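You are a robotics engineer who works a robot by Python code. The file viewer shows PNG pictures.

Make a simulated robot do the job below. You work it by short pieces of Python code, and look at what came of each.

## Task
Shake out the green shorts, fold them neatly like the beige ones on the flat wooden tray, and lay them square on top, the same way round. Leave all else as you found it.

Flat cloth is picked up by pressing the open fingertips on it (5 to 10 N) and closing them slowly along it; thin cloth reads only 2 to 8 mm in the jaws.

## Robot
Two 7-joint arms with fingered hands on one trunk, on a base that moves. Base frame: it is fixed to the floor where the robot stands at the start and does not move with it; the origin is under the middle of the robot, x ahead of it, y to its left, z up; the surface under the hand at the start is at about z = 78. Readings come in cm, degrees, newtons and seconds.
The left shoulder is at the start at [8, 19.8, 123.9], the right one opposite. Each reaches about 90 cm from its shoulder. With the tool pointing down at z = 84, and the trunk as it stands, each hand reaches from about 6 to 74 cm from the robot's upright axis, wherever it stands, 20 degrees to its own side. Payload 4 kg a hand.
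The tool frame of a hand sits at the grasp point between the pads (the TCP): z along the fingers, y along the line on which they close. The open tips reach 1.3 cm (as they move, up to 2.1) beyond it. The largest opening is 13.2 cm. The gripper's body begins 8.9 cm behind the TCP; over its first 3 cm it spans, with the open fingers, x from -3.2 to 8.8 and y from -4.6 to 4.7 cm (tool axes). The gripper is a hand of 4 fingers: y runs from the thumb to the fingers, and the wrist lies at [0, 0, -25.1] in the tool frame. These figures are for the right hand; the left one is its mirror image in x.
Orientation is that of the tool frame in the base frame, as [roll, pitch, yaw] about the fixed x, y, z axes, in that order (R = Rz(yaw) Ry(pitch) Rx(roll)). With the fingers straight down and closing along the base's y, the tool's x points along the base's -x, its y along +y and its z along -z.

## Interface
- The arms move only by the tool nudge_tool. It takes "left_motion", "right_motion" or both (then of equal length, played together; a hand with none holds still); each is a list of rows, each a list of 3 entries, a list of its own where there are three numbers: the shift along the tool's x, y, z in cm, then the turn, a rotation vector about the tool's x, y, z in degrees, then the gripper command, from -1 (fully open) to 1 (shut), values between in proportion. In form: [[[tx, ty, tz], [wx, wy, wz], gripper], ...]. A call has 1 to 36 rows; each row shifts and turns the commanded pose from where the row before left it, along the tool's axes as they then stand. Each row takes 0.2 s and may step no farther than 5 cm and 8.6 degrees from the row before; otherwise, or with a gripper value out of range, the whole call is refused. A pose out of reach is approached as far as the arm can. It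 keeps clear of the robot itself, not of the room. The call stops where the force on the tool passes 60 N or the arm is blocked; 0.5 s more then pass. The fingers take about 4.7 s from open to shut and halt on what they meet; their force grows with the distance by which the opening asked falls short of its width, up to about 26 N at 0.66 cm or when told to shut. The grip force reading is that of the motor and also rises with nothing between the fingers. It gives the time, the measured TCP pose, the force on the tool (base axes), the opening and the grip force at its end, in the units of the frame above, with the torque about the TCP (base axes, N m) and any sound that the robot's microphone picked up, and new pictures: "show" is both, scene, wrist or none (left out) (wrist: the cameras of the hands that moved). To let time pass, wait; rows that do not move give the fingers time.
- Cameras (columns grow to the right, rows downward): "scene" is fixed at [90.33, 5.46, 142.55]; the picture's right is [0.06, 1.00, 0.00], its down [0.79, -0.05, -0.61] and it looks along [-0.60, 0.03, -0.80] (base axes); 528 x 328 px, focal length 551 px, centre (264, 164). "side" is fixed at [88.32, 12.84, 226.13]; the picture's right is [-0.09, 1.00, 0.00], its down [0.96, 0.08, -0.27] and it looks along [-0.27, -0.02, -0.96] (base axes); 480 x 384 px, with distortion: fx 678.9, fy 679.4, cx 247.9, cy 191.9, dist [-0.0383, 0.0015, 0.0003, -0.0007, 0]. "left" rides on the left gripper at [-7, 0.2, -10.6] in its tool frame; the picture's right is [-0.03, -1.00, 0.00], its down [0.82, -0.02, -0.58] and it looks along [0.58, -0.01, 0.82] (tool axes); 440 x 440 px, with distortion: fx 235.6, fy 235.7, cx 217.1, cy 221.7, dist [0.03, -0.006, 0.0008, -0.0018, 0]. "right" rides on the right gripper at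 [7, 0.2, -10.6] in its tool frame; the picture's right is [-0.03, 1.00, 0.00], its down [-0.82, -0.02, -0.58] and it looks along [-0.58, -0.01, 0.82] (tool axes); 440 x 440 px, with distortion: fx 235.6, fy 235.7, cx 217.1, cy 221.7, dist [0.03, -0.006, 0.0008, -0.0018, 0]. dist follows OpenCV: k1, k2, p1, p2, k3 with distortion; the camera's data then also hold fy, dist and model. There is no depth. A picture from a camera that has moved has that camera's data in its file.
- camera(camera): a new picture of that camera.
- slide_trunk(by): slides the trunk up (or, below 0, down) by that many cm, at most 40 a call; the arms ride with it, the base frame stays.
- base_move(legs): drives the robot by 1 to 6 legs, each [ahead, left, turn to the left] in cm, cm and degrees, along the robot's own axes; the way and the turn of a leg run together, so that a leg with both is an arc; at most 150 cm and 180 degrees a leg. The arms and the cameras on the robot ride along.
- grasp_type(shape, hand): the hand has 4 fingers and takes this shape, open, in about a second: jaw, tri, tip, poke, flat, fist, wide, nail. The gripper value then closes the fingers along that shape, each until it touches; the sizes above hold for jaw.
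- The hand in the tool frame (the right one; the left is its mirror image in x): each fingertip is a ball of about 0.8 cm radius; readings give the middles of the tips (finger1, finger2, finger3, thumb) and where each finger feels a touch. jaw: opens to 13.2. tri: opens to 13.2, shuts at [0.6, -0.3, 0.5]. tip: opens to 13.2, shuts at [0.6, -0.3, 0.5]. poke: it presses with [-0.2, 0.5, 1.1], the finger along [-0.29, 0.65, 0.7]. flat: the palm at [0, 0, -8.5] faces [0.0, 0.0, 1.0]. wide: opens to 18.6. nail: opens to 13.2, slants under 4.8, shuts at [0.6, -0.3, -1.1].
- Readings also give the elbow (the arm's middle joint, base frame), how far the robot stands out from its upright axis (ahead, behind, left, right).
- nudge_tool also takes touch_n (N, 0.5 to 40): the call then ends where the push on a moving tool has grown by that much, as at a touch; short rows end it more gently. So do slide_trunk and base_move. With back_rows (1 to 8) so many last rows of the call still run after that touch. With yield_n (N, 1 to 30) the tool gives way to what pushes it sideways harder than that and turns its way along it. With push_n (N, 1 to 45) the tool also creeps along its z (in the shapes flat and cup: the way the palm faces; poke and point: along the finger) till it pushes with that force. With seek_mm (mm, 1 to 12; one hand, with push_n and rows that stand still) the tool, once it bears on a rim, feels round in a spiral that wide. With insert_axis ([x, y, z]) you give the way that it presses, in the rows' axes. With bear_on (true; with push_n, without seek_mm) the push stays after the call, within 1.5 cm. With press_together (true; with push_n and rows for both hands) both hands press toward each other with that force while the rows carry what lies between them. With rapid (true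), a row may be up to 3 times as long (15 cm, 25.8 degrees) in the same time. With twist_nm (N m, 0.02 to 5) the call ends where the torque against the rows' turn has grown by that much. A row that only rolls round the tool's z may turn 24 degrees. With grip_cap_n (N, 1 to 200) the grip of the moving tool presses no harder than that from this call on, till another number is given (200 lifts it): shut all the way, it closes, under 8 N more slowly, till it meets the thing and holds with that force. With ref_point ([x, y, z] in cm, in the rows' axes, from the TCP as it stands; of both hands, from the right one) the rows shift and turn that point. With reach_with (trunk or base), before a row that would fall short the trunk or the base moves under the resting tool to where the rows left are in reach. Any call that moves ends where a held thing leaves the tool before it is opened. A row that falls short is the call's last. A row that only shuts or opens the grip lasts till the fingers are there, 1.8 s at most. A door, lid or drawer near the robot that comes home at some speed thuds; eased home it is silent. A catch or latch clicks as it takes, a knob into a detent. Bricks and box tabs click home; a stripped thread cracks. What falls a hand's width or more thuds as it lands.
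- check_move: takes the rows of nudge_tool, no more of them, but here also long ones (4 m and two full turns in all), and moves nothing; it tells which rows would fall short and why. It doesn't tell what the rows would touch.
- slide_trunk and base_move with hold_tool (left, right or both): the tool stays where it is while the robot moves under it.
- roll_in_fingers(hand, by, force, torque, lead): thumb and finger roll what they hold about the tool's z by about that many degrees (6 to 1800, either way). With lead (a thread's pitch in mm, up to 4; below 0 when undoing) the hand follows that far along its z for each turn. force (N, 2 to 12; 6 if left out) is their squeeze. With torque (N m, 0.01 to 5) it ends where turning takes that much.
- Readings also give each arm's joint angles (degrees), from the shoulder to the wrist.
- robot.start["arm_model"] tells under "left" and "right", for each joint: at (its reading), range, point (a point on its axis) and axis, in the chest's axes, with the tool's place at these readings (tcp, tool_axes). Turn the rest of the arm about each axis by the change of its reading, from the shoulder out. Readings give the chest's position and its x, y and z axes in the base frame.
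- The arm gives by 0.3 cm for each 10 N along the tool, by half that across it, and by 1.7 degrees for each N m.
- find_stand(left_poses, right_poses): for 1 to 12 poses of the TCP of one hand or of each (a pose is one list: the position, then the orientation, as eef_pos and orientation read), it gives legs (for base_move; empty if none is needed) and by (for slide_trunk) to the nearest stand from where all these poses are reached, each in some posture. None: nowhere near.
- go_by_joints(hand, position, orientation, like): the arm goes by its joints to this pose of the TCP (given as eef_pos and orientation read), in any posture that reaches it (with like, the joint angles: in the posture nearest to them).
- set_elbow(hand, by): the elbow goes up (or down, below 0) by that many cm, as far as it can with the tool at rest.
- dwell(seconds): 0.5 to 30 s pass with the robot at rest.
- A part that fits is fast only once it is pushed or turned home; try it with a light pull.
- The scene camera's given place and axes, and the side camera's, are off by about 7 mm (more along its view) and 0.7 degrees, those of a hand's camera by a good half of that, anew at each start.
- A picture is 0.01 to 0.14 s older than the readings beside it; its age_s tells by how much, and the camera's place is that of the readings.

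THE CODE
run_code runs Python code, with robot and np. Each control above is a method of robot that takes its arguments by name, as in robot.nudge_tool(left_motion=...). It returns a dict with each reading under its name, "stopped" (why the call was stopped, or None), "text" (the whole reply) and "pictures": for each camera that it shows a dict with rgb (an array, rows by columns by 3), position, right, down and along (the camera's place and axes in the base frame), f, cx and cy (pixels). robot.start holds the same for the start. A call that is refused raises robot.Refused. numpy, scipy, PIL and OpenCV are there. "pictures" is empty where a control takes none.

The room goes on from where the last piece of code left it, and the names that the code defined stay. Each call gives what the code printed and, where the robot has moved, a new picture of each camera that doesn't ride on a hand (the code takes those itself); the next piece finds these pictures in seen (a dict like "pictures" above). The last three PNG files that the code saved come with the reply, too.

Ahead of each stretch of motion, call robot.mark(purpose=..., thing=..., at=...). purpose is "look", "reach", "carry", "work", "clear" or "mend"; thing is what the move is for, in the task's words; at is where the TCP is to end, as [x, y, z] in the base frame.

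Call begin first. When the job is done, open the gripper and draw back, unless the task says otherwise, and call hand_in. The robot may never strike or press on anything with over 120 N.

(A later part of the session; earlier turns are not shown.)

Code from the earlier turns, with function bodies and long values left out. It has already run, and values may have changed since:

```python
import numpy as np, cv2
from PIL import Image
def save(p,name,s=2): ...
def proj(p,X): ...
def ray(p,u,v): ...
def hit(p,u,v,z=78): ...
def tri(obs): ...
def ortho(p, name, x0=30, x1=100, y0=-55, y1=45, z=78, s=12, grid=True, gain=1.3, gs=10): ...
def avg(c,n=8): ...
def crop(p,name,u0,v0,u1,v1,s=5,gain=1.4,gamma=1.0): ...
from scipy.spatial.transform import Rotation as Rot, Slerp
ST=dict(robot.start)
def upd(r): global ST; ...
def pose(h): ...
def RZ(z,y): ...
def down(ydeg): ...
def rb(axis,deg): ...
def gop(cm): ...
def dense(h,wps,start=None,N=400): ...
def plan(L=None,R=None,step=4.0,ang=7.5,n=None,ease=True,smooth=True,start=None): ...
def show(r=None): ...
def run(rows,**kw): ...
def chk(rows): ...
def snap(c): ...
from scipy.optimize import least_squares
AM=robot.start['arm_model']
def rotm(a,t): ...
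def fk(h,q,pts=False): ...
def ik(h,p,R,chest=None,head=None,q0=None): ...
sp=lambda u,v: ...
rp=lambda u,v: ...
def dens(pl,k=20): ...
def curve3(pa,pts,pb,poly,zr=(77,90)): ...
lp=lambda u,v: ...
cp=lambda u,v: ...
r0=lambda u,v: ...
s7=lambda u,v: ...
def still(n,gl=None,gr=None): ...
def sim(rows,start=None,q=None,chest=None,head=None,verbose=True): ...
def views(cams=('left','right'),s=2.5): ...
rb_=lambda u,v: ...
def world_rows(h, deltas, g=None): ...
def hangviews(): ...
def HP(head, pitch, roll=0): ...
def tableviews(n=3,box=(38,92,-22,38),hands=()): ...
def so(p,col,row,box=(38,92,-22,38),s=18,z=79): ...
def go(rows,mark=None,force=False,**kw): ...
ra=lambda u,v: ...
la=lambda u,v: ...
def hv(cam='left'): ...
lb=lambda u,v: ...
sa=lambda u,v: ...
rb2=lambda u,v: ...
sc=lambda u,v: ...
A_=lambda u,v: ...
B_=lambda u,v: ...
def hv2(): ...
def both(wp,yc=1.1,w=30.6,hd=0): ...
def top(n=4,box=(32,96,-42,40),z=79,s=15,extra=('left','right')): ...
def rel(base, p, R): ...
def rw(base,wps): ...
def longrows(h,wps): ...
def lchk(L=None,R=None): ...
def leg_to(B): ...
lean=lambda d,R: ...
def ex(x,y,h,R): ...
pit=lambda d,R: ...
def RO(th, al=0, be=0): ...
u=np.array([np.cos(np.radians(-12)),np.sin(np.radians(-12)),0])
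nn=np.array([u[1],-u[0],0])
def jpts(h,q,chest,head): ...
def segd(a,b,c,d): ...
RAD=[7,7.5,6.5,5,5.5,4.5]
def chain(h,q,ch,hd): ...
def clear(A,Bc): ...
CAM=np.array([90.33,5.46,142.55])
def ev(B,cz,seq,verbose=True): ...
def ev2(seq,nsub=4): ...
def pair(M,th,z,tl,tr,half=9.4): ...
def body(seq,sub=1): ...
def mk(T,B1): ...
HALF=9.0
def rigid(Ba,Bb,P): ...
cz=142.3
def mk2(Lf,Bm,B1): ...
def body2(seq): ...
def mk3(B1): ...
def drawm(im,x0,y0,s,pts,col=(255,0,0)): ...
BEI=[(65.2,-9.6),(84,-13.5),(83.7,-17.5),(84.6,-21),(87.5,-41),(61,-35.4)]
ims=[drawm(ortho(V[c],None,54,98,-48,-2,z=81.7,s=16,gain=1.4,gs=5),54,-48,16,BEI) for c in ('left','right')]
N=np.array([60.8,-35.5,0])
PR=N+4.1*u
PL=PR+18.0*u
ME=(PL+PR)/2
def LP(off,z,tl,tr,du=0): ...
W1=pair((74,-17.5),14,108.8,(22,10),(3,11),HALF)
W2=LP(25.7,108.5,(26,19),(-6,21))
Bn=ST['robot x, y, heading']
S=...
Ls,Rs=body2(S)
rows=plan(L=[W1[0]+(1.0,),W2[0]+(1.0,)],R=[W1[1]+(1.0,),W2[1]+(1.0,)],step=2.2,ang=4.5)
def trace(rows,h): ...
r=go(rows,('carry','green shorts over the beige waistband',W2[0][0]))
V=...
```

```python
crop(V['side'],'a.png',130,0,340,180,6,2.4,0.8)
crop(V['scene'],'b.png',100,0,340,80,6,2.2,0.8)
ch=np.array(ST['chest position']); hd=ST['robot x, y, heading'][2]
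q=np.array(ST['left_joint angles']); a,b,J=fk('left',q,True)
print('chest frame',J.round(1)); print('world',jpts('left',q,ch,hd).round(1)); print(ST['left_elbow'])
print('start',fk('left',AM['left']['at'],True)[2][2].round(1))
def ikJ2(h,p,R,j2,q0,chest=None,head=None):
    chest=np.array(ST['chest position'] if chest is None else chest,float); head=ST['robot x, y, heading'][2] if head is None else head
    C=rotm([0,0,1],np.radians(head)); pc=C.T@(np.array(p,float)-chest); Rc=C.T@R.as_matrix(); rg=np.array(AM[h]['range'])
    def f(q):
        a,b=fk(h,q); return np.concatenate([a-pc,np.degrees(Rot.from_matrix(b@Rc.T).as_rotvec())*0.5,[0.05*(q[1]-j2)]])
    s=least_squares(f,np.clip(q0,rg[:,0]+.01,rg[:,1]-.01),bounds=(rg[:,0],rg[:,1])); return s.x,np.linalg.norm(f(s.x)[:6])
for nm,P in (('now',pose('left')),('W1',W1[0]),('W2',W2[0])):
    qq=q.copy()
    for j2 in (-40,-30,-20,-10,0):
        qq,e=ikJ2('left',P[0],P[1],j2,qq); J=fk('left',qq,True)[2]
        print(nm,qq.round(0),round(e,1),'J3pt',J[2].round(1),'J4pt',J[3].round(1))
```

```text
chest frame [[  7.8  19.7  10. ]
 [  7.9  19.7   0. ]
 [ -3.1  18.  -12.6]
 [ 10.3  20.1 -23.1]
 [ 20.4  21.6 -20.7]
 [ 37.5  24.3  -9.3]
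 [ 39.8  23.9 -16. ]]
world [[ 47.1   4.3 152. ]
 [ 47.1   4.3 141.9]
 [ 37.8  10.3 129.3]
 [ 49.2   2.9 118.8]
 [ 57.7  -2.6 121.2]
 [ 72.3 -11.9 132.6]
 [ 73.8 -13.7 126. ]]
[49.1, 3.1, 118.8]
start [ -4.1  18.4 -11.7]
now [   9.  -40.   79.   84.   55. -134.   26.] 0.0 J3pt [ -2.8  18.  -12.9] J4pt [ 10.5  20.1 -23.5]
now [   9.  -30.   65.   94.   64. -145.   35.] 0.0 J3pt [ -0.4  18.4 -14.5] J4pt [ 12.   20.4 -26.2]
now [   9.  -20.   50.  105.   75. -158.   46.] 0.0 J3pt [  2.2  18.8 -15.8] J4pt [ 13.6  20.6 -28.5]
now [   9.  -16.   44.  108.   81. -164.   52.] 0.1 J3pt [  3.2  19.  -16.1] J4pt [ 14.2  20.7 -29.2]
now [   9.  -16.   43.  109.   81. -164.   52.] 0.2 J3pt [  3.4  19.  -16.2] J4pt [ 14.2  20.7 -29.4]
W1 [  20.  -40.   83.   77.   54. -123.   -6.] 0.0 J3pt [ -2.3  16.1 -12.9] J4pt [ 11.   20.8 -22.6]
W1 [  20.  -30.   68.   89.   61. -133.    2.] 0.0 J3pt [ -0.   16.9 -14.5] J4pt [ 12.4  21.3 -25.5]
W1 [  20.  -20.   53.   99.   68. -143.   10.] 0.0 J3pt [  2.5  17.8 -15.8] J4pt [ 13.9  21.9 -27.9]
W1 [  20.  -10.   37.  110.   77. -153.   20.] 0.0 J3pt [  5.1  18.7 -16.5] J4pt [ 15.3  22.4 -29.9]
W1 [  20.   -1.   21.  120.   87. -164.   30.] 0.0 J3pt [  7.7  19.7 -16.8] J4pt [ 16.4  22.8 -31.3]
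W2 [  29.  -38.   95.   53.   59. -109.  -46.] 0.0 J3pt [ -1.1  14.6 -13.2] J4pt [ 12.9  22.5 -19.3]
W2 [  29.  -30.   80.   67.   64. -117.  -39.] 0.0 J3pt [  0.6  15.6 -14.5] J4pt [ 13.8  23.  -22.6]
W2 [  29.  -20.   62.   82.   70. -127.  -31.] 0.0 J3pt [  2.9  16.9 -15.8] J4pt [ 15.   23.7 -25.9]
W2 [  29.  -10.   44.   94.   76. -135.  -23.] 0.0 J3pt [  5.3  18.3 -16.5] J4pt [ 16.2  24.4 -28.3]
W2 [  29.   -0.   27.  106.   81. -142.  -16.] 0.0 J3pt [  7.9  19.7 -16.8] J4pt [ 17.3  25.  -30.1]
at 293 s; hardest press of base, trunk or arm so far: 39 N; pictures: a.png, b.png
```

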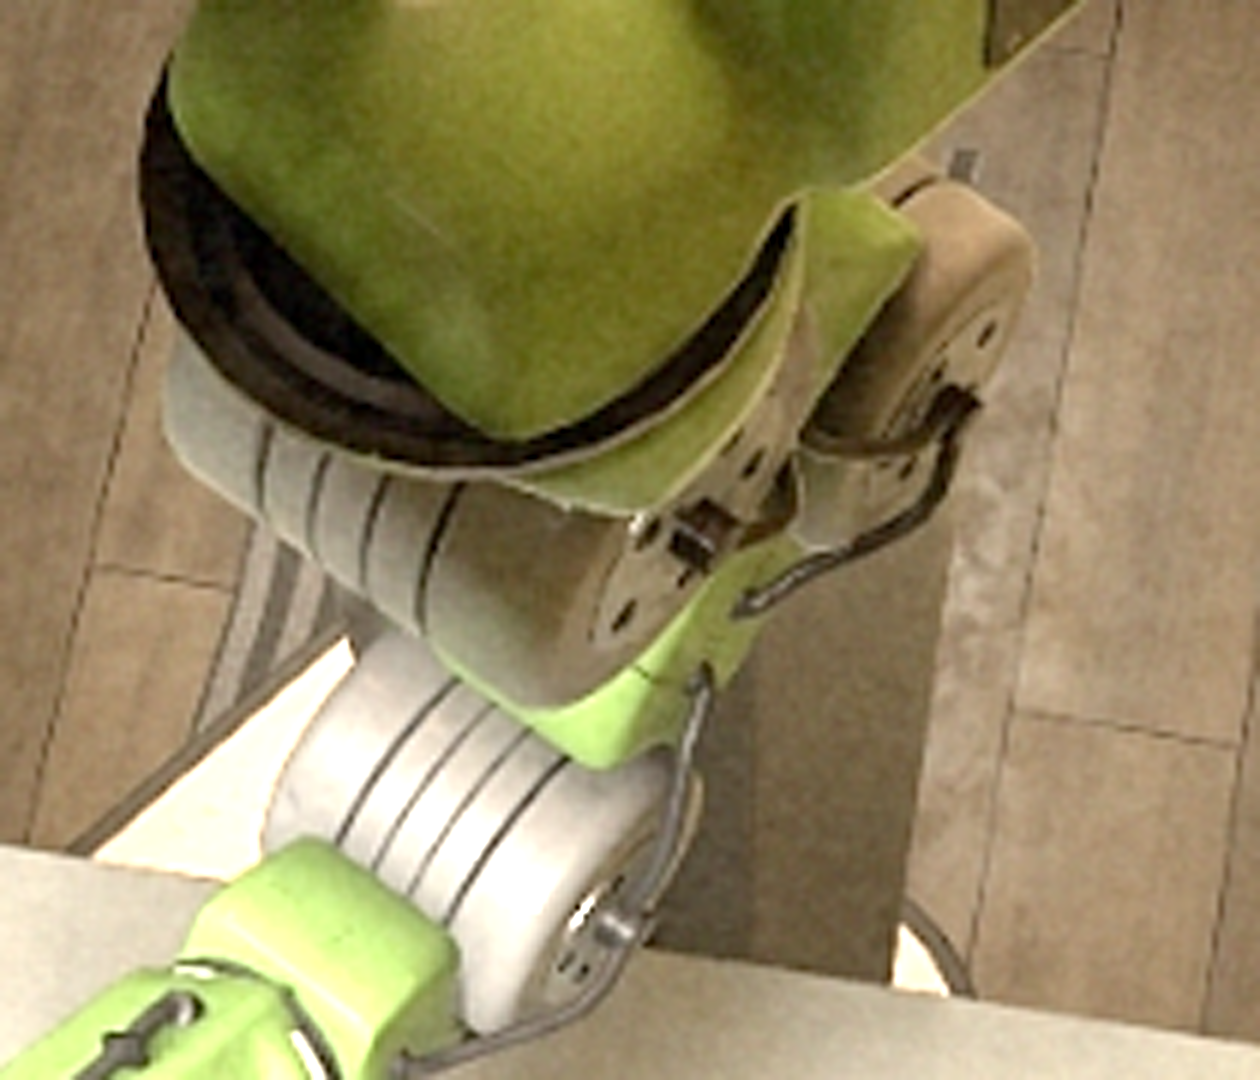

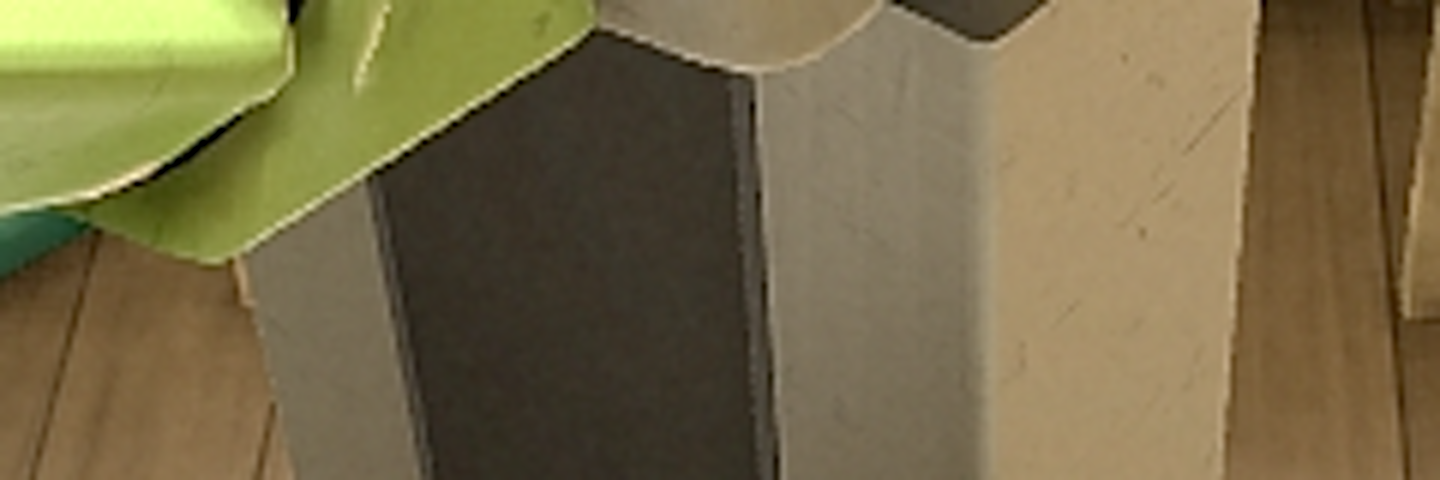

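```python
robot.mark(purpose='mend',thing='left elbow away from the trunk',at=[float(x) for x in pose('left')[0]])
r=upd(robot.set_elbow(hand='left',by=-5.0)); show(r)
print(fk('left',ST['left_joint angles'],True)[2][2].round(1))
Bn=ST['robot x, y, heading']; cz=ST['chest position'][2]
S=[('swing',Bn+[cz],*W1),('hang',Bn+[cz],*W2),('touch',Bn+[cz-3],*LP(25.7,105.5,(26,19),(-6,21))),
   ('a',Bn+[cz-3],*LP(19,99.5,(20,14),(-6,16))),('b',Bn+[cz-3],*LP(14.5,98,(14,10),(-8,12))),('c',Bn+[cz-3],*LP(7,89,(0,4),(-10,5))),('end',Bn+[cz-3],*LP(3.4,84.3,(-12,2),(-15,2)))]
ev2(S); Ls,Rs=body2(S); print(lchk(Ls,Rs))
```

```text
left p [ 77.78 -17.94 108.65] z [ 0.21 -0.25 -0.95] y [ 0.49 -0.81  0.32] open 0.74 gf 25.9 F [-1.3, -2.6, -2.0] J [8.8, -40.0, 79.5, 84.5, 55.6, -134.2, 26.2]
right p [ 62.28 -27.   108.66] z [ 0.15 -0.12 -0.98] y [-0.5   0.85 -0.18] open 0.79 gf 25.9 F [3.3, -1.4, -2.5] J [-43.4, -23.0, 79.7, 65.4, 111.2, 148.9, -3.2]
t 294.3 stopped None base [27.91, -5.3, -41.4] chest [28.19, -5.29, 141.92]
  > the left upper arm leant on something, up to 26 N
  > hardest press of base, trunk or arm so far: 39 N
  > stops so far: 1
[ -2.8  18.1 -12.9]
swing  err0.0 clr6.3 cam22 qL[20, -32, 71, 86, 59, -131, 0] qR[-50, -11, 67, 69, 116, 150, 21] wL[76.0, -7.0, 132.0] maxyL8
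hang   err0.0 clr1.0 cam17 qL[30, -20, 62, 81, 70, -126, -31] qR[-60, 3, 45, 79, 125, 133, 70] wL[82.0, -3.0, 130.0] maxyL5
touch  err0.0 clr1.0 cam20 qL[30, -20, 62, 81, 70, -126, -31] qR[-60, 3, 45, 79, 125, 133, 70] wL[82.0, -3.0, 127.0] maxyL5
a      err0.0 clr1.5 cam28 qL[17, -13, 54, 75, 56, -120, -29] qR[-51, -2, 41, 80, 133, 129, 66] wL[82.0, -12.0, 122.0] maxyL6
b      err0.0 clr3.0 cam33 qL[8, -6, 52, 66, 51, -122, -23] qR[-43, -3, 42, 79, 137, 131, 58] wL[82.0, -19.0, 122.0] maxyL5
c      err0.0 clr3.1 cam48 qL[-5, 18, 32, 44, 34, -111, -19] qR[-31, 1, 32, 70, 148, 121, 52] wL[82.0, -33.0, 114.0] maxyL4
end    err0.1 clr2.9 cam59 qL[-12, 62, -11, 19, 16, -90, -19] qR[-23, 7, 25, 62, 157, 115, 47] wL[81.0, -42.0, 109.0] maxyL4
every row is in reach
at 294 s; hardest press of base, trunk or arm so far: 39 N; pictures: scene, side
```

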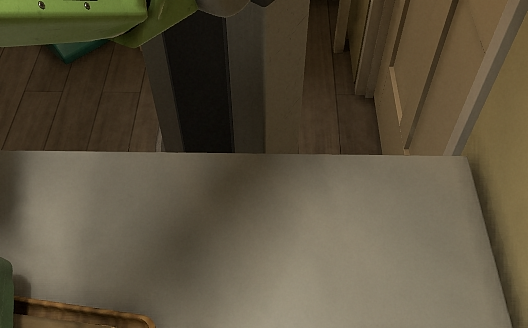

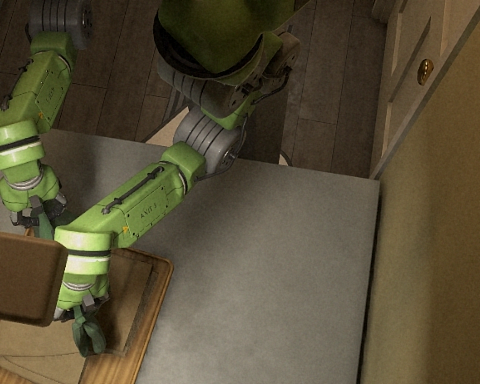

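```python
print(r['text'])
r2=upd(robot.dwell(seconds=0.5)); show(r2)
p=avg('side',4); crop(p,'a.png',200,0,330,130,8,2.6,0.75)
```

```text
time_s: 294.3
left_eef_pos: [77.78, -17.94, 108.65]
left_orientation: [161.3, -2.8, 32.0]
left_wrist_force: [-1.3, -2.6, -2.0]
left_wrist_torque: [0.36, -0.04, 0.35]
left_opening: 0.74
left_grasp_force: 25.9
left_shape: jaw
left_fingertips: [[-1.78, 1.41, 0.49], [1.77, 0.87, 0.35], [1.75, -1.01, 0.28], [-1.92, -0.57, 0.35]]
left_joint angles: [8.8, -40.0, 79.5, 84.5, 55.6, -134.2, 26.2]
left_elbow: [49.2, 3.0, 118.4]
right_eef_pos: [62.28, -27.0, 108.66]
right_orientation: [-169.4, 4.0, -148.8]
right_wrist_force: [3.3, -1.4, -2.5]
right_wrist_torque: [0.31, 0.6, 0.03]
right_opening: 0.79
right_grasp_force: 25.9
right_shape: jaw
right_fingertips: [[1.81, 1.3, 0.29], [-1.8, 1.27, 0.42], [-1.79, -0.66, 0.48], [1.84, -0.64, 0.24]]
right_joint angles: [-43.4, -23.0, 79.7, 65.4, 111.2, 148.9, -3.2]
right_elbow: [30.4, -25.0, 120.3]
the left upper arm leant on something, up to 26 N
trunk travel left (down, up): [-82.9, 1.1]
robot x, y, heading: [27.91, -5.3, -41.4]
stands out: [50.0, 28.0, 31.0, 33.0]
chest position: [28.19, -5.29, 141.92]
chest axes: [[0.753, -0.658, -0.0015], [0.658, 0.7531, -0.0007], [0.0016, -0.0004, 1.0]]
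hardest press of base, trunk or arm so far: 39 N
stops so far: 1
left p [ 77.78 -17.93 108.65] z [ 0.21 -0.25 -0.95] y [ 0.49 -0.81  0.32] open 0.74 gf 25.8 F [-1.3, -2.7, -2.0] J [8.8, -40.0, 79.5, 84.5, 55.6, -134.2, 26.2]
right p [ 62.28 -27.   108.66] z [ 0.15 -0.12 -0.98] y [-0.5   0.85 -0.18] open 0.79 gf 26.1 F [3.5, -1.3, -2.7] J [-43.4, -23.0, 79.7, 65.4, 111.2, 148.9, -3.2]
t 294.9 stopped None base [27.91, -5.3, -41.4] chest [28.19, -5.29, 141.92]
  > hardest press of base, trunk or arm so far: 39 N
  > stops so far: 1
at 295 s; hardest press of base, trunk or arm so far: 39 N; pictures: scene, side, a.png
```

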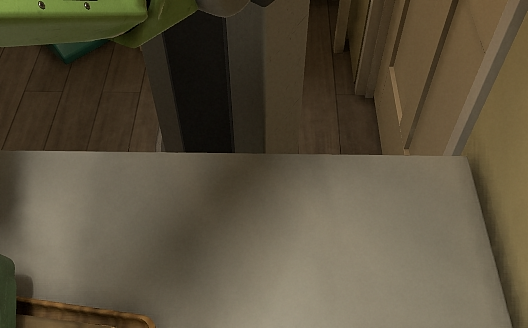

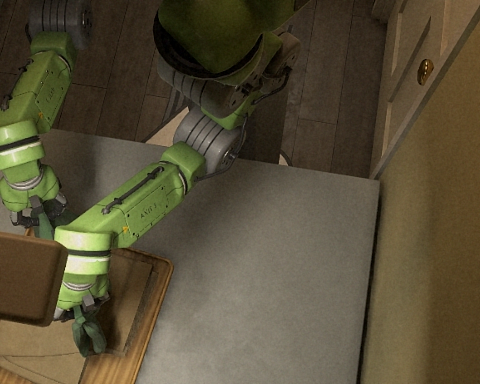

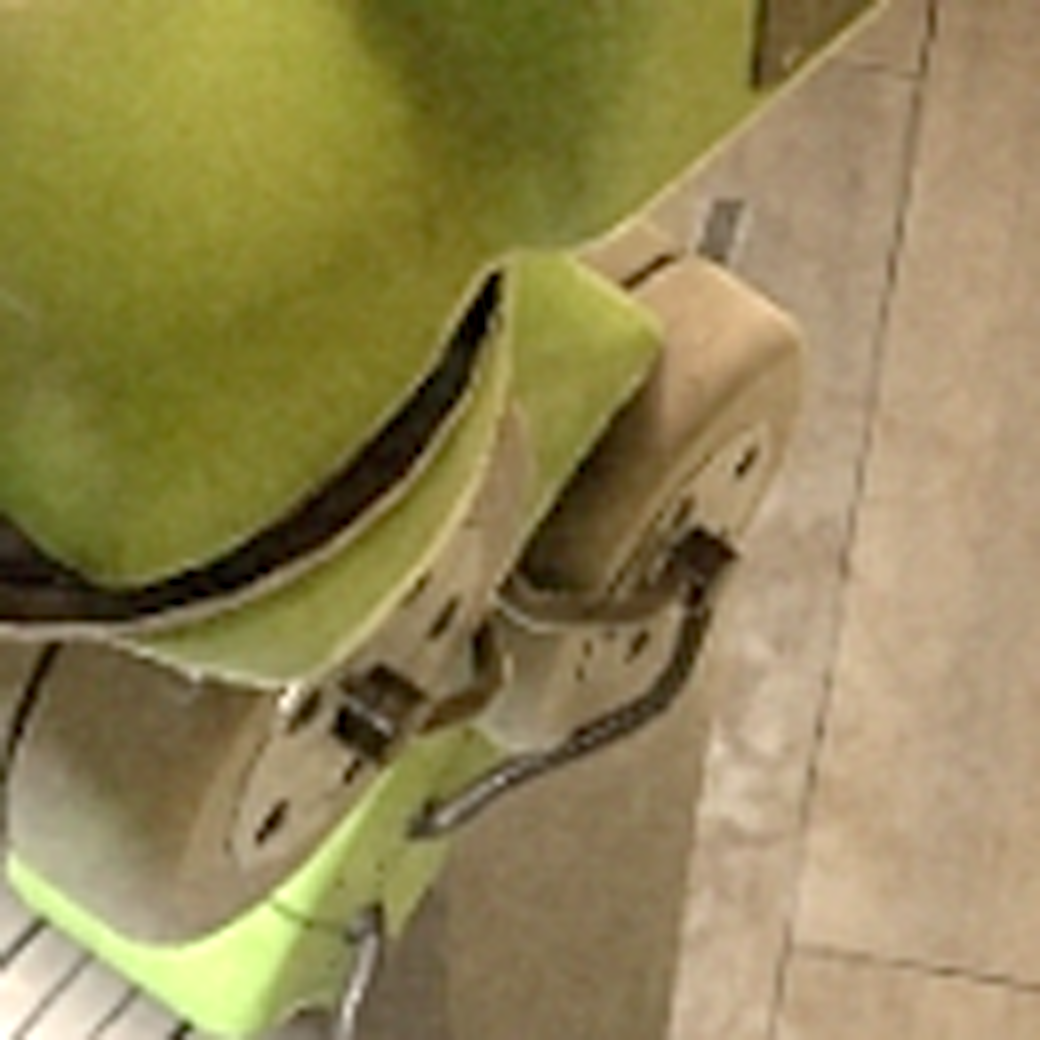

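```python
r=upd(robot.set_elbow(hand='left',by=-4.5)); show(r)
print(fk('left',ST['left_joint angles'],True)[2][2].round(1))
```

```text
left p [ 77.78 -17.93 108.65] z [ 0.21 -0.25 -0.95] y [ 0.49 -0.81  0.32] open 0.74 gf 26.2 F [-1.1, -2.7, -1.7] J [8.8, -39.2, 78.4, 85.3, 56.2, -135.1, 26.8]
right p [ 62.28 -27.   108.65] z [ 0.15 -0.12 -0.98] y [-0.5   0.85 -0.18] open 0.79 gf 26.1 F [3.5, -1.5, -2.7] J [-43.4, -23.0, 79.7, 65.4, 111.2, 148.9, -3.2]
t 296.4 stopped None base [27.91, -5.3, -41.4] chest [28.19, -5.29, 141.92]
  > hardest press of base, trunk or arm so far: 39 N
  > stops so far: 1
[ -2.6  18.1 -13. ]
at 296 s; hardest press of base, trunk or arm so far: 39 N; pictures: scene, side
```

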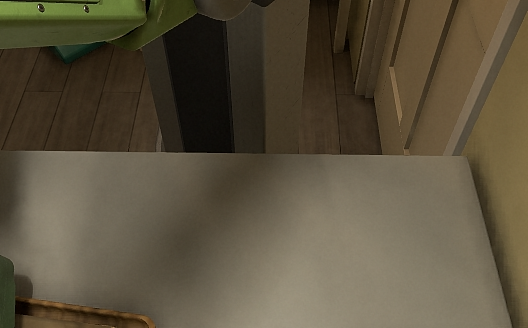

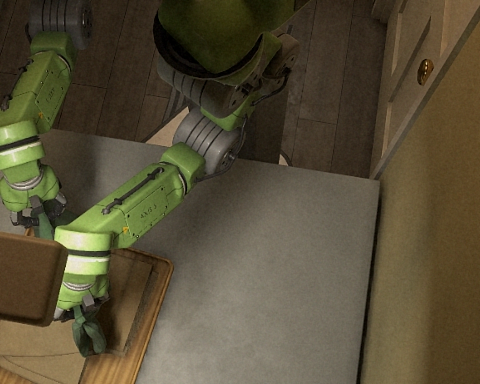

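```python
def colgap(h,q):
    a,b,J=fk(h,q,True); c=J[2]; s=1 if h=='left' else -1
    j1=np.radians(q[0])*s; ax=np.array([-np.sin(j1),np.cos(j1),0]); f=np.array([np.cos(j1),np.sin(j1),0])
    P=np.array([c+w*ax+r_*f for w in np.linspace(-6.5,6.5,14) for r_ in np.linspace(-5.5,5.5,12)])
    dx=P[:,0]+7; dy=np.abs(P[:,1])-11
    d=np.where((dx>0)|(dy>0),np.hypot(np.maximum(dx,0),np.maximum(dy,0)),np.maximum(dx,dy)); return d.min()
print('start',colgap('left',AM['left']['at']),'hit',colgap('left',[8.7,-41.3,81.4,83.2,54.5,-132.6,24.9]),'now',colgap('left',ST['left_joint angles']))
def simrows(rows,every=1):
    st={h:pose(h) for h in ('left','right')}; q={h:np.array(ST[h+'_joint angles']) for h in st}; ch=ST['chest position']; hd=ST['robot x, y, heading'][2]
    for i in range(len(rows['left_motion'])):
        C={};E={}
        for h in st:
            w=rows[h+'_motion'][i]; p,R=st[h]; st[h]=(p+R.apply(w[0]),R*Rot.from_rotvec(np.radians(w[1])))
            q[h],e,ea=ik(h,*st[h],q0=q[h]); E[h]=max(e,ea/2); C[h]=chain(h,q[h],ch,hd)
        if i%every==0 or i==len(rows['left_motion'])-1:
            print(f"{i+1:2d} e{max(E.values()):.1f} col{colgap('left',q['left']):.1f},{colgap('right',q['right']):.1f} clr{clear(C['left'],C['right']):.1f} cam{np.linalg.norm(C['left'][4]-CAM):.0f} span{np.linalg.norm(st['left'][0]-st['right'][0]):.1f} wL{C['left'][4].round(0).tolist()} qL{q['left'].round(0).astype(int).tolist()} qR{q['right'].round(0).astype(int).tolist()}")
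Wa=pair((75.5,-24),22,108.6,(13,0),(5,6),HALF)
Wb=pair((78.5,-19.5),4,108.6,(15,4),(-5,13),HALF)
W2=LP(25.7,108.5,(17,9),(-14,20))
rows=plan(L=[w[0]+(1.0,) for w in (Wa,Wb,W2)],R=[w[1]+(1.0,) for w in (Wa,Wb,W2)],step=2.0,ang=4.5)
simrows(rows); chk(rows)
```

```text
start 0.3066020148187363 hit -0.20871016305184753 now -0.057965745989513984
 1 e0.0 col0.8,10.1 clr7.4 cam26 span17.9 wL[74.0, -12.0, 133.0] qL[10, -36, 79, 81, 57, -136, 26] qR[-43, -20, 78, 64, 112, 149, -2]
 2 e0.0 col2.4,10.0 clr7.4 cam26 span17.8 wL[76.0, -13.0, 133.0] qL[10, -30, 78, 74, 59, -138, 25] qR[-42, -15, 76, 61, 113, 149, -1]
 3 e0.0 col4.2,9.9 clr7.4 cam25 span17.8 wL[79.0, -15.0, 133.0] qL[11, -23, 78, 67, 62, -140, 23] qR[-41, -11, 73, 59, 115, 149, 2]
 4 e0.0 col5.8,9.8 clr7.6 cam25 span17.9 wL[81.0, -15.0, 133.0] qL[12, -17, 77, 61, 64, -142, 21] qR[-40, -7, 70, 57, 116, 149, 4]
 5 e0.0 col6.7,9.8 clr8.0 cam24 span18.2 wL[82.0, -15.0, 133.0] qL[13, -14, 75, 60, 65, -142, 18] qR[-40, -5, 68, 58, 118, 149, 7]
 6 e0.0 col7.5,9.8 clr8.0 cam23 span18.2 wL[83.0, -15.0, 133.0] qL[14, -12, 73, 60, 65, -142, 13] qR[-40, -3, 65, 60, 120, 148, 13]
 7 e0.0 col8.0,9.9 clr7.6 cam23 span18.2 wL[84.0, -14.0, 133.0] qL[15, -11, 72, 60, 66, -142, 9] qR[-41, -2, 62, 62, 122, 148, 19]
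 8 e0.0 col8.4,10.1 clr6.6 cam22 span18.1 wL[85.0, -14.0, 133.0] qL[16, -10, 70, 60, 66, -142, 5] qR[-43, -1, 60, 65, 124, 147, 25]
 9 e0.0 col8.7,10.2 clr5.6 cam21 span18.1 wL[85.0, -13.0, 133.0] qL[17, -9, 69, 61, 67, -142, 1] qR[-44, 0, 57, 68, 127, 146, 32]
10 e0.0 col8.7,10.3 clr4.7 cam21 span17.9 wL[85.0, -12.0, 133.0] qL[18, -9, 69, 62, 68, -142, -3] qR[-46, 0, 54, 71, 129, 144, 39]
11 e0.0 col8.6,10.4 clr3.7 cam20 span17.8 wL[85.0, -11.0, 133.0] qL[19, -10, 68, 63, 69, -143, -7] qR[-48, 0, 51, 74, 131, 141, 47]
12 e0.0 col8.5,10.6 clr2.8 cam19 span17.8 wL[85.0, -10.0, 133.0] qL[21, -10, 68, 65, 71, -143, -10] qR[-50, 0, 49, 78, 133, 138, 55]
13 e0.0 col8.3,10.7 clr1.8 cam18 span17.8 wL[85.0, -9.0, 132.0] qL[23, -11, 67, 66, 72, -144, -14] qR[-52, 1, 46, 80, 134, 135, 63]
14 e0.0 col8.2,10.7 clr0.9 cam17 span17.9 wL[85.0, -8.0, 132.0] qL[24, -12, 67, 67, 74, -144, -17] qR[-55, 1, 44, 82, 135, 132, 70]
15 e0.0 col8.2,10.7 clr0.4 cam17 span18.0 wL[85.0, -7.0, 132.0] qL[25, -12, 67, 68, 74, -144, -19] qR[-56, 1, 43, 84, 136, 130, 73]
15 rows: every row is in reach
left fingertips at the last pose, as now bent (base frame): [[85.7, -16.2, 108.2], [89.3, -16.3, 108.7], [89.6, -14.5, 108.2], [85.9, -14.3, 107.8]]
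right fingertips at the last pose, as now bent (base frame): [[68.9, -9.6, 108.0], [72.2, -10.6, 109.1], [71.8, -12.4, 108.7], [68.5, -11.4, 107.6]]
at 296 s; hardest press of base, trunk or arm so far: 39 N; pictures: scene, side
```

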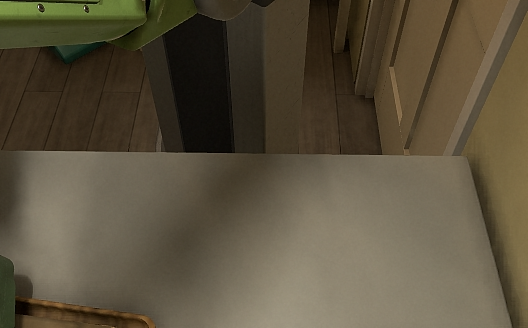

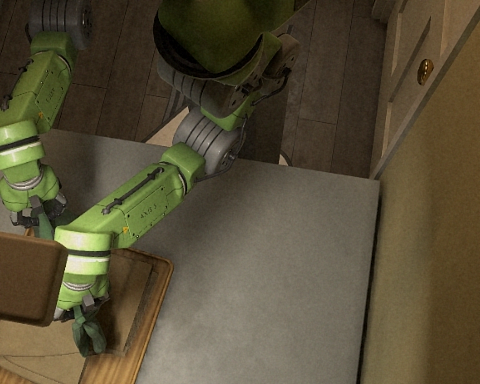

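```python
def clear2(A,Bc):
    return min((round(segd(A[i],A[i+1],Bc[j],Bc[j+1])-RAD[i]-RAD[j],1),i,j) for i in range(6) for j in range(6))
qL=[25,-12,67,68,74,-144,-19]; qR=[-56,1,43,84,136,130,73]
for tl,tr in [((17,9),(-14,20)),((22,12),(-18,20)),((22,12),(-22,14)),((20,10),(-25,12)),((20,12),(-25,22)),((24,14),(-25,18))]:
    P=LP(25.7,108.5,tl,tr); a,e1,_=ik('left',*P[0],q0=qL); b,e2,_=ik('right',*P[1],q0=qR)
    A=chain('left',a,ST['chest position'],Bn[2]); B=chain('right',b,ST['chest position'],Bn[2])
    print(tl,tr,round(max(e1,e2),1),clear2(A,B),'cam',np.linalg.norm(A[4]-CAM).round(1),'col',colgap('left',a).round(1),a.round(0),b.round(0),B[4].round(0))
```

```text
(17, 9) (-14, 20) 0.0 (np.float64(0.4), 2, 5) cam 16.9 col 8.1 [  25.  -12.   67.   68.   74. -144.  -19.] [-56.   1.  43.  84. 136. 130.  73.] [ 61. -15. 131.]
(22, 12) (-18, 20) 0.0 (np.float64(1.9), 2, 5) cam 16.3 col 7.5 [  28.  -14.   64.   73.   75. -138.  -23.] [-54.   0.  41.  86. 142. 128.  75.] [ 60. -17. 131.]
(22, 12) (-22, 14) 0.0 (np.float64(2.6), 2, 5) cam 16.3 col 7.5 [  28.  -14.   64.   73.   75. -138.  -23.] [-50.   3.  41.  82. 147. 132.  72.] [ 62. -19. 131.]
(20, 10) (-25, 12) 0.0 (np.float64(2.7), 2, 5) cam 16.4 col 7.9 [  27.  -13.   66.   70.   76. -142.  -21.] [-48.   4.  40.  82. 151. 133.  72.] [ 63. -20. 131.]
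(20, 12) (-25, 22) 0.0 (np.float64(2.4), 2, 5) cam 16.7 col 7.6 [  26.  -14.   65.   73.   73. -139.  -22.] [-51.  -2.  39.  92. 152. 120.  81.] [ 59. -19. 130.]
(24, 14) (-25, 18) 0.0 (np.float64(3.2), 2, 5) cam 16.4 col 7.1 [  29.  -16.   63.   76.   74. -135.  -26.] [-50.  -0.  39.  88. 152. 125.  77.] [ 60. -19. 130.]
at 296 s; hardest press of base, trunk or arm so far: 39 N; pictures: none, as the robot has not moved
```

```python
Wa=pair((75.5,-24),22,108.6,(13,0),(5,6),HALF)
Wb=pair((78.5,-19.5),4,108.6,(17,5),(-8,10),HALF)
W2=LP(25.7,108.5,(22,12),(-21,14))
rows=plan(L=[w[0]+(1.0,) for w in (Wa,Wb,W2)],R=[w[1]+(1.0,) for w in (Wa,Wb,W2)],step=1.6,ang=4.0)
simrows(rows,3); n=len(rows['left_motion']); k=7
r=go({h:v[:k] for h,v in rows.items()},('carry','green shorts over the beige waistband',W2[0][0]))
gap=colgap('left',ST['left_joint angles']); print('gap',gap)
if r and not r['stopped'] and 'leant' not in r['text'] and gap>4.5:
    r=go({h:v[k:] for h,v in rows.items()}); print('gap',colgap('left',ST['left_joint angles']))
V=top(3,box=(54,98,-45,10),s=18)
crop(V['scene'],'c.png',0,0,528,328,2.5,1.5,0.8)
```

```text
1 e0.0 col0.7,10.1 clr7.4 cam26 span17.9 wL[74.0, -12.0, 133.0] qL[9, -36, 79, 82, 57, -136, 26] qR[-43, -20, 78, 64, 112, 149, -2]
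 4 e0.0 col5.0,9.9 clr7.4 cam25 span17.8 wL[80.0, -15.0, 133.0] qL[11, -20, 77, 64, 63, -141, 22] qR[-41, -9, 72, 58, 116, 149, 3]
 7 e0.0 col7.4,9.8 clr8.2 cam23 span18.2 wL[83.0, -14.0, 133.0] qL[14, -13, 73, 61, 65, -141, 12] qR[-40, -2, 65, 58, 120, 150, 12]
10 e0.0 col8.3,10.0 clr6.6 cam21 span18.1 wL[85.0, -12.0, 133.0] qL[18, -10, 69, 63, 67, -140, 0] qR[-43, 2, 57, 63, 126, 150, 28]
13 e0.0 col8.0,10.3 clr4.7 cam19 span17.8 wL[85.0, -9.0, 132.0] qL[22, -12, 67, 68, 70, -139, -11] qR[-46, 3, 49, 73, 135, 144, 47]
16 e0.0 col7.6,10.5 clr2.8 cam17 span17.9 wL[85.0, -5.0, 131.0] qL[27, -14, 65, 72, 74, -138, -22] qR[-50, 3, 42, 81, 144, 135, 68]
17 e0.0 col7.5,10.6 clr2.5 cam16 span18.0 wL[85.0, -5.0, 131.0] qL[28, -15, 65, 73, 75, -138, -23] qR[-51, 3, 41, 82, 145, 133, 71]
left p [ 85.53 -20.43 108.66] z [ 0.09 -0.24 -0.97] y [ 0.26 -0.93  0.25] open 0.73 gf 25.8 F [-2.7, -1.3, -1.2] J [13.5, -13.8, 74.9, 59.5, 64.3, -140.3, 11.8]
right p [ 68.36 -25.91 108.65] z [ 0.14  0.03 -0.99] y [-0.26  0.97 -0.01] open 0.78 gf 26.1 F [0.9, -1.7, -2.2] J [-39.6, -2.8, 65.5, 59.0, 119.8, 150.5, 12.1]
t 299.1 stopped None base [27.91, -5.3, -41.4] chest [28.31, -5.33, 141.92]
  > left joints allow a turn about the tool's z of: [200.0, -170.0]
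  > right joints allow a turn about the tool's z of: [170.0, -200.0]
  > hardest press of base, trunk or arm so far: 39 N
  > stops so far: 1
gap 7.014383393402738
left p [ 87.67 -14.99 108.52] z [ 0.12 -0.4  -0.91] y [-0.19 -0.91  0.37] open 0.73 gf 25.9 F [-2.8, -2.7, -0.5] J [27.2, -16.1, 67.7, 70.7, 74.3, -137.5, -24.0]
right p [ 70.31 -11.2  108.54] z [ 0.31  0.29 -0.91] y [0.2  0.91 0.36] open 0.75 gf 26.1 F [4.5, -2.7, -3.1] J [-50.7, 4.5, 38.9, 84.6, 143.9, 134.4, 70.9]
t 301.8 stopped None base [27.91, -5.3, -41.4] chest [28.3, -5.23, 141.92]
  > left joints allow a turn about the tool's z of: [170.0, -210.0]
  > right joints allow a turn about the tool's z of: [100.0, -250.0]
  > hardest press of base, trunk or arm so far: 39 N
  > stops so far: 1
gap 7.076076537483895
at 304 s; hardest press of base, trunk or arm so far: 39 N; pictures: scene, side, a.png, b.png, c.png
```

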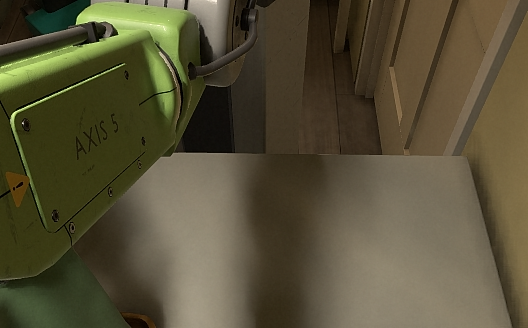

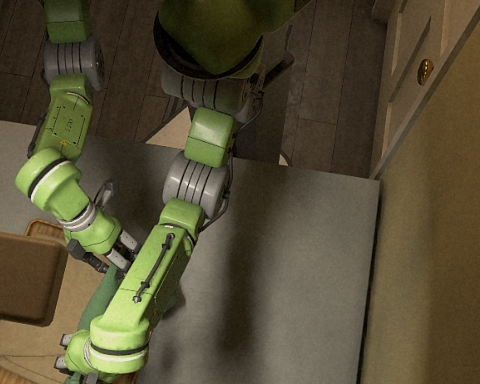

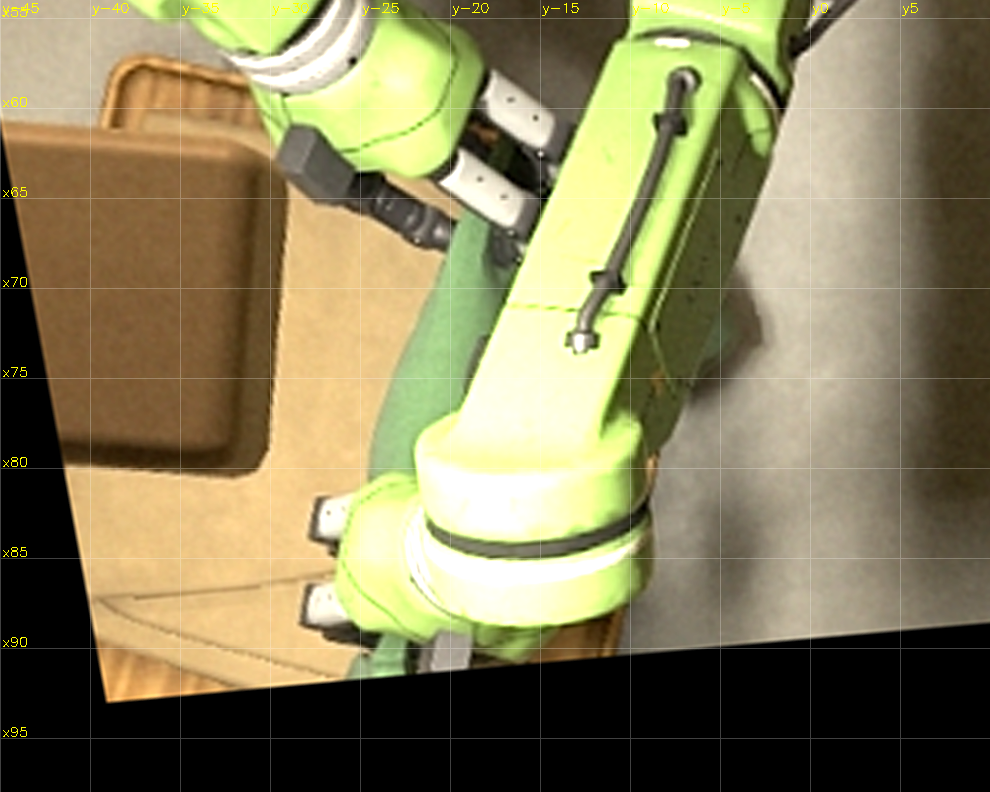

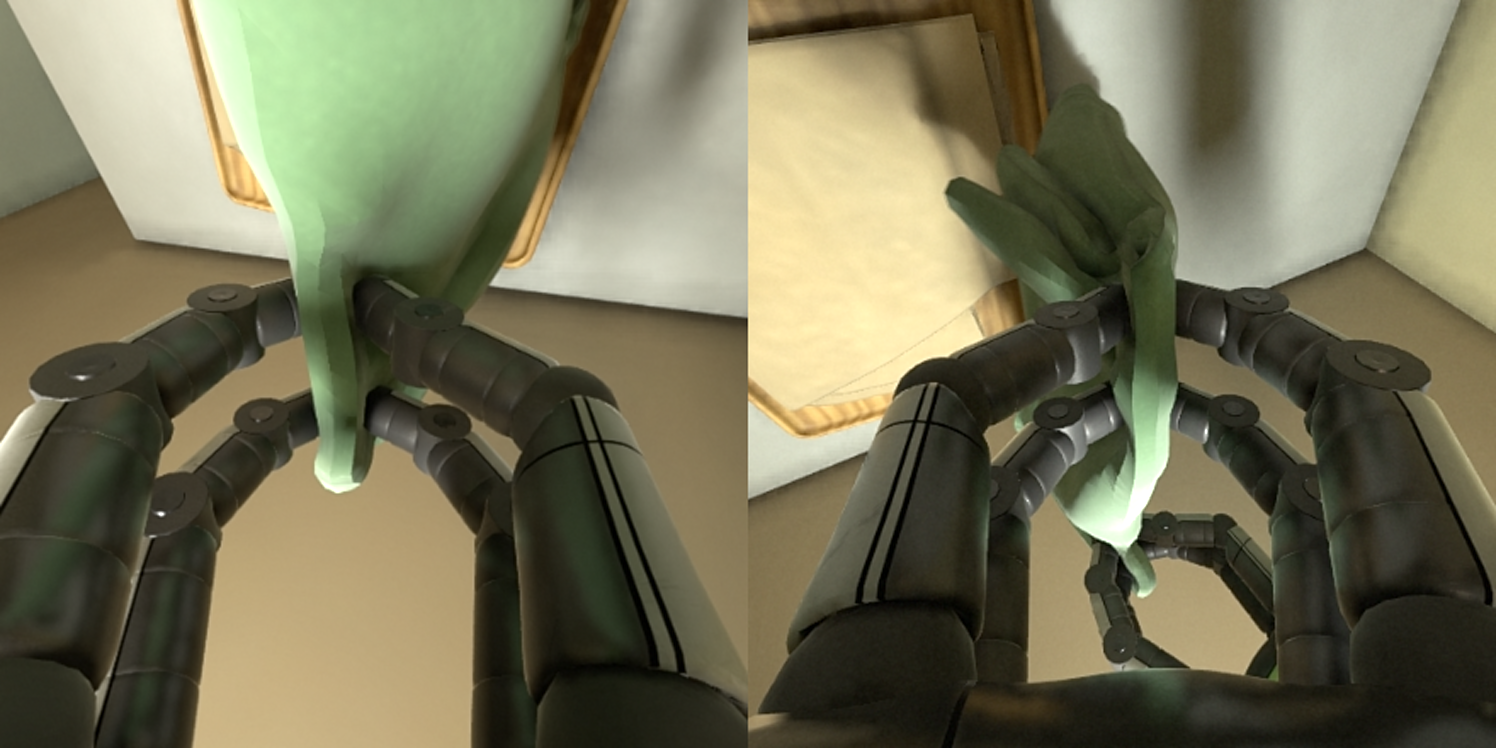

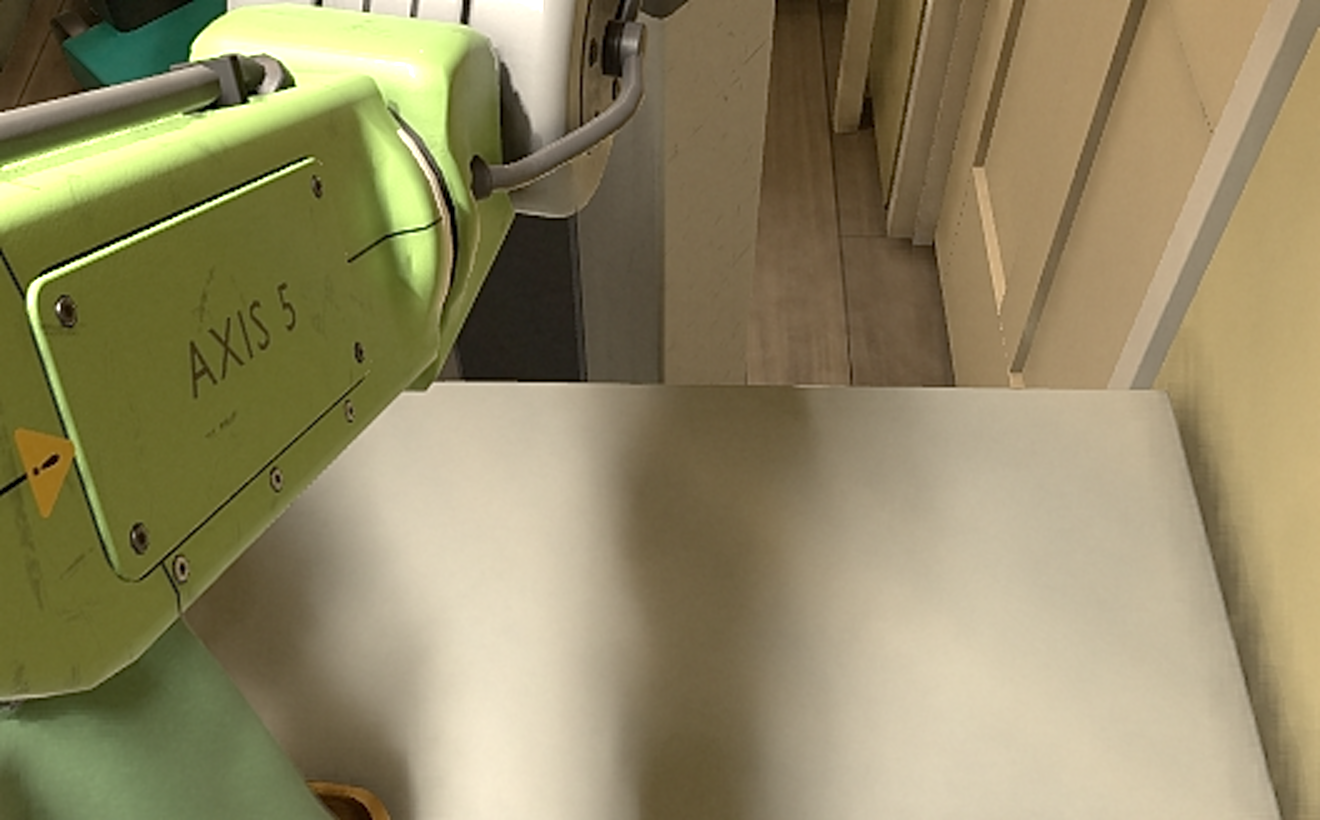

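```python
show()
V={c:avg(c,4) for c in ('side','scene','left','right')}
def fr(P):  # (along the beige fold from its near end, offset from that fold toward the waist, z)
    d=np.array(P,float)-N; return np.array([d@u,-(d@nn),P[2]]).round(1)
for nm,uv,z in [('waist corner',(192,53),84.5),('waist corner b',(216,66),84.5),('inner leg hem',(155,88),91.5),('outer leg hem',(121,108),91.5)]:
    P=hit(V['right'],*uv,z); print(nm,np.round(P,1),fr(P))
print('TCPs',fr(pose('left')[0]),fr(pose('right')[0]))
crop(V['right'],'a.png',90,0,290,220,5,2.0,0.8)
crop(V['side'],'b.png',40,210,220,384,6,2.4,0.8)
crop(V['left'],'c.png',90,0,400,220,4,1.5,0.85)
```

```text
left p [ 87.67 -14.99 108.52] z [ 0.12 -0.4  -0.91] y [-0.19 -0.91  0.37] open 0.73 gf 25.9 F [-2.8, -2.7, -0.5] J [27.2, -16.1, 67.7, 70.7, 74.3, -137.5, -24.0]
right p [ 70.31 -11.2  108.54] z [ 0.31  0.29 -0.91] y [0.2  0.91 0.36] open 0.75 gf 26.1 F [4.5, -2.7, -3.1] J [-50.7, 4.5, 38.9, 84.6, 143.9, 134.4, 70.9]
t 301.8 stopped None base [27.91, -5.3, -41.4] chest [28.3, -5.23, 141.92]
waist corner [70.5 -4.8 84.5] [ 3.1 32.  84.5]
waist corner b [72.7 -2.3 84.5] [ 4.8 35.  84.5]
inner leg hem [ 69.7 -10.8  91.5] [ 3.6 26.  91.5]
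outer leg hem [ 70.2 -14.6  91.5] [ 4.8 22.4 91.5]
TCPs [ 22.   25.6 108.5] [  4.2  25.7 108.5]
at 308 s; hardest press of base, trunk or arm so far: 39 N; pictures: a.png, b.png, c.png
```

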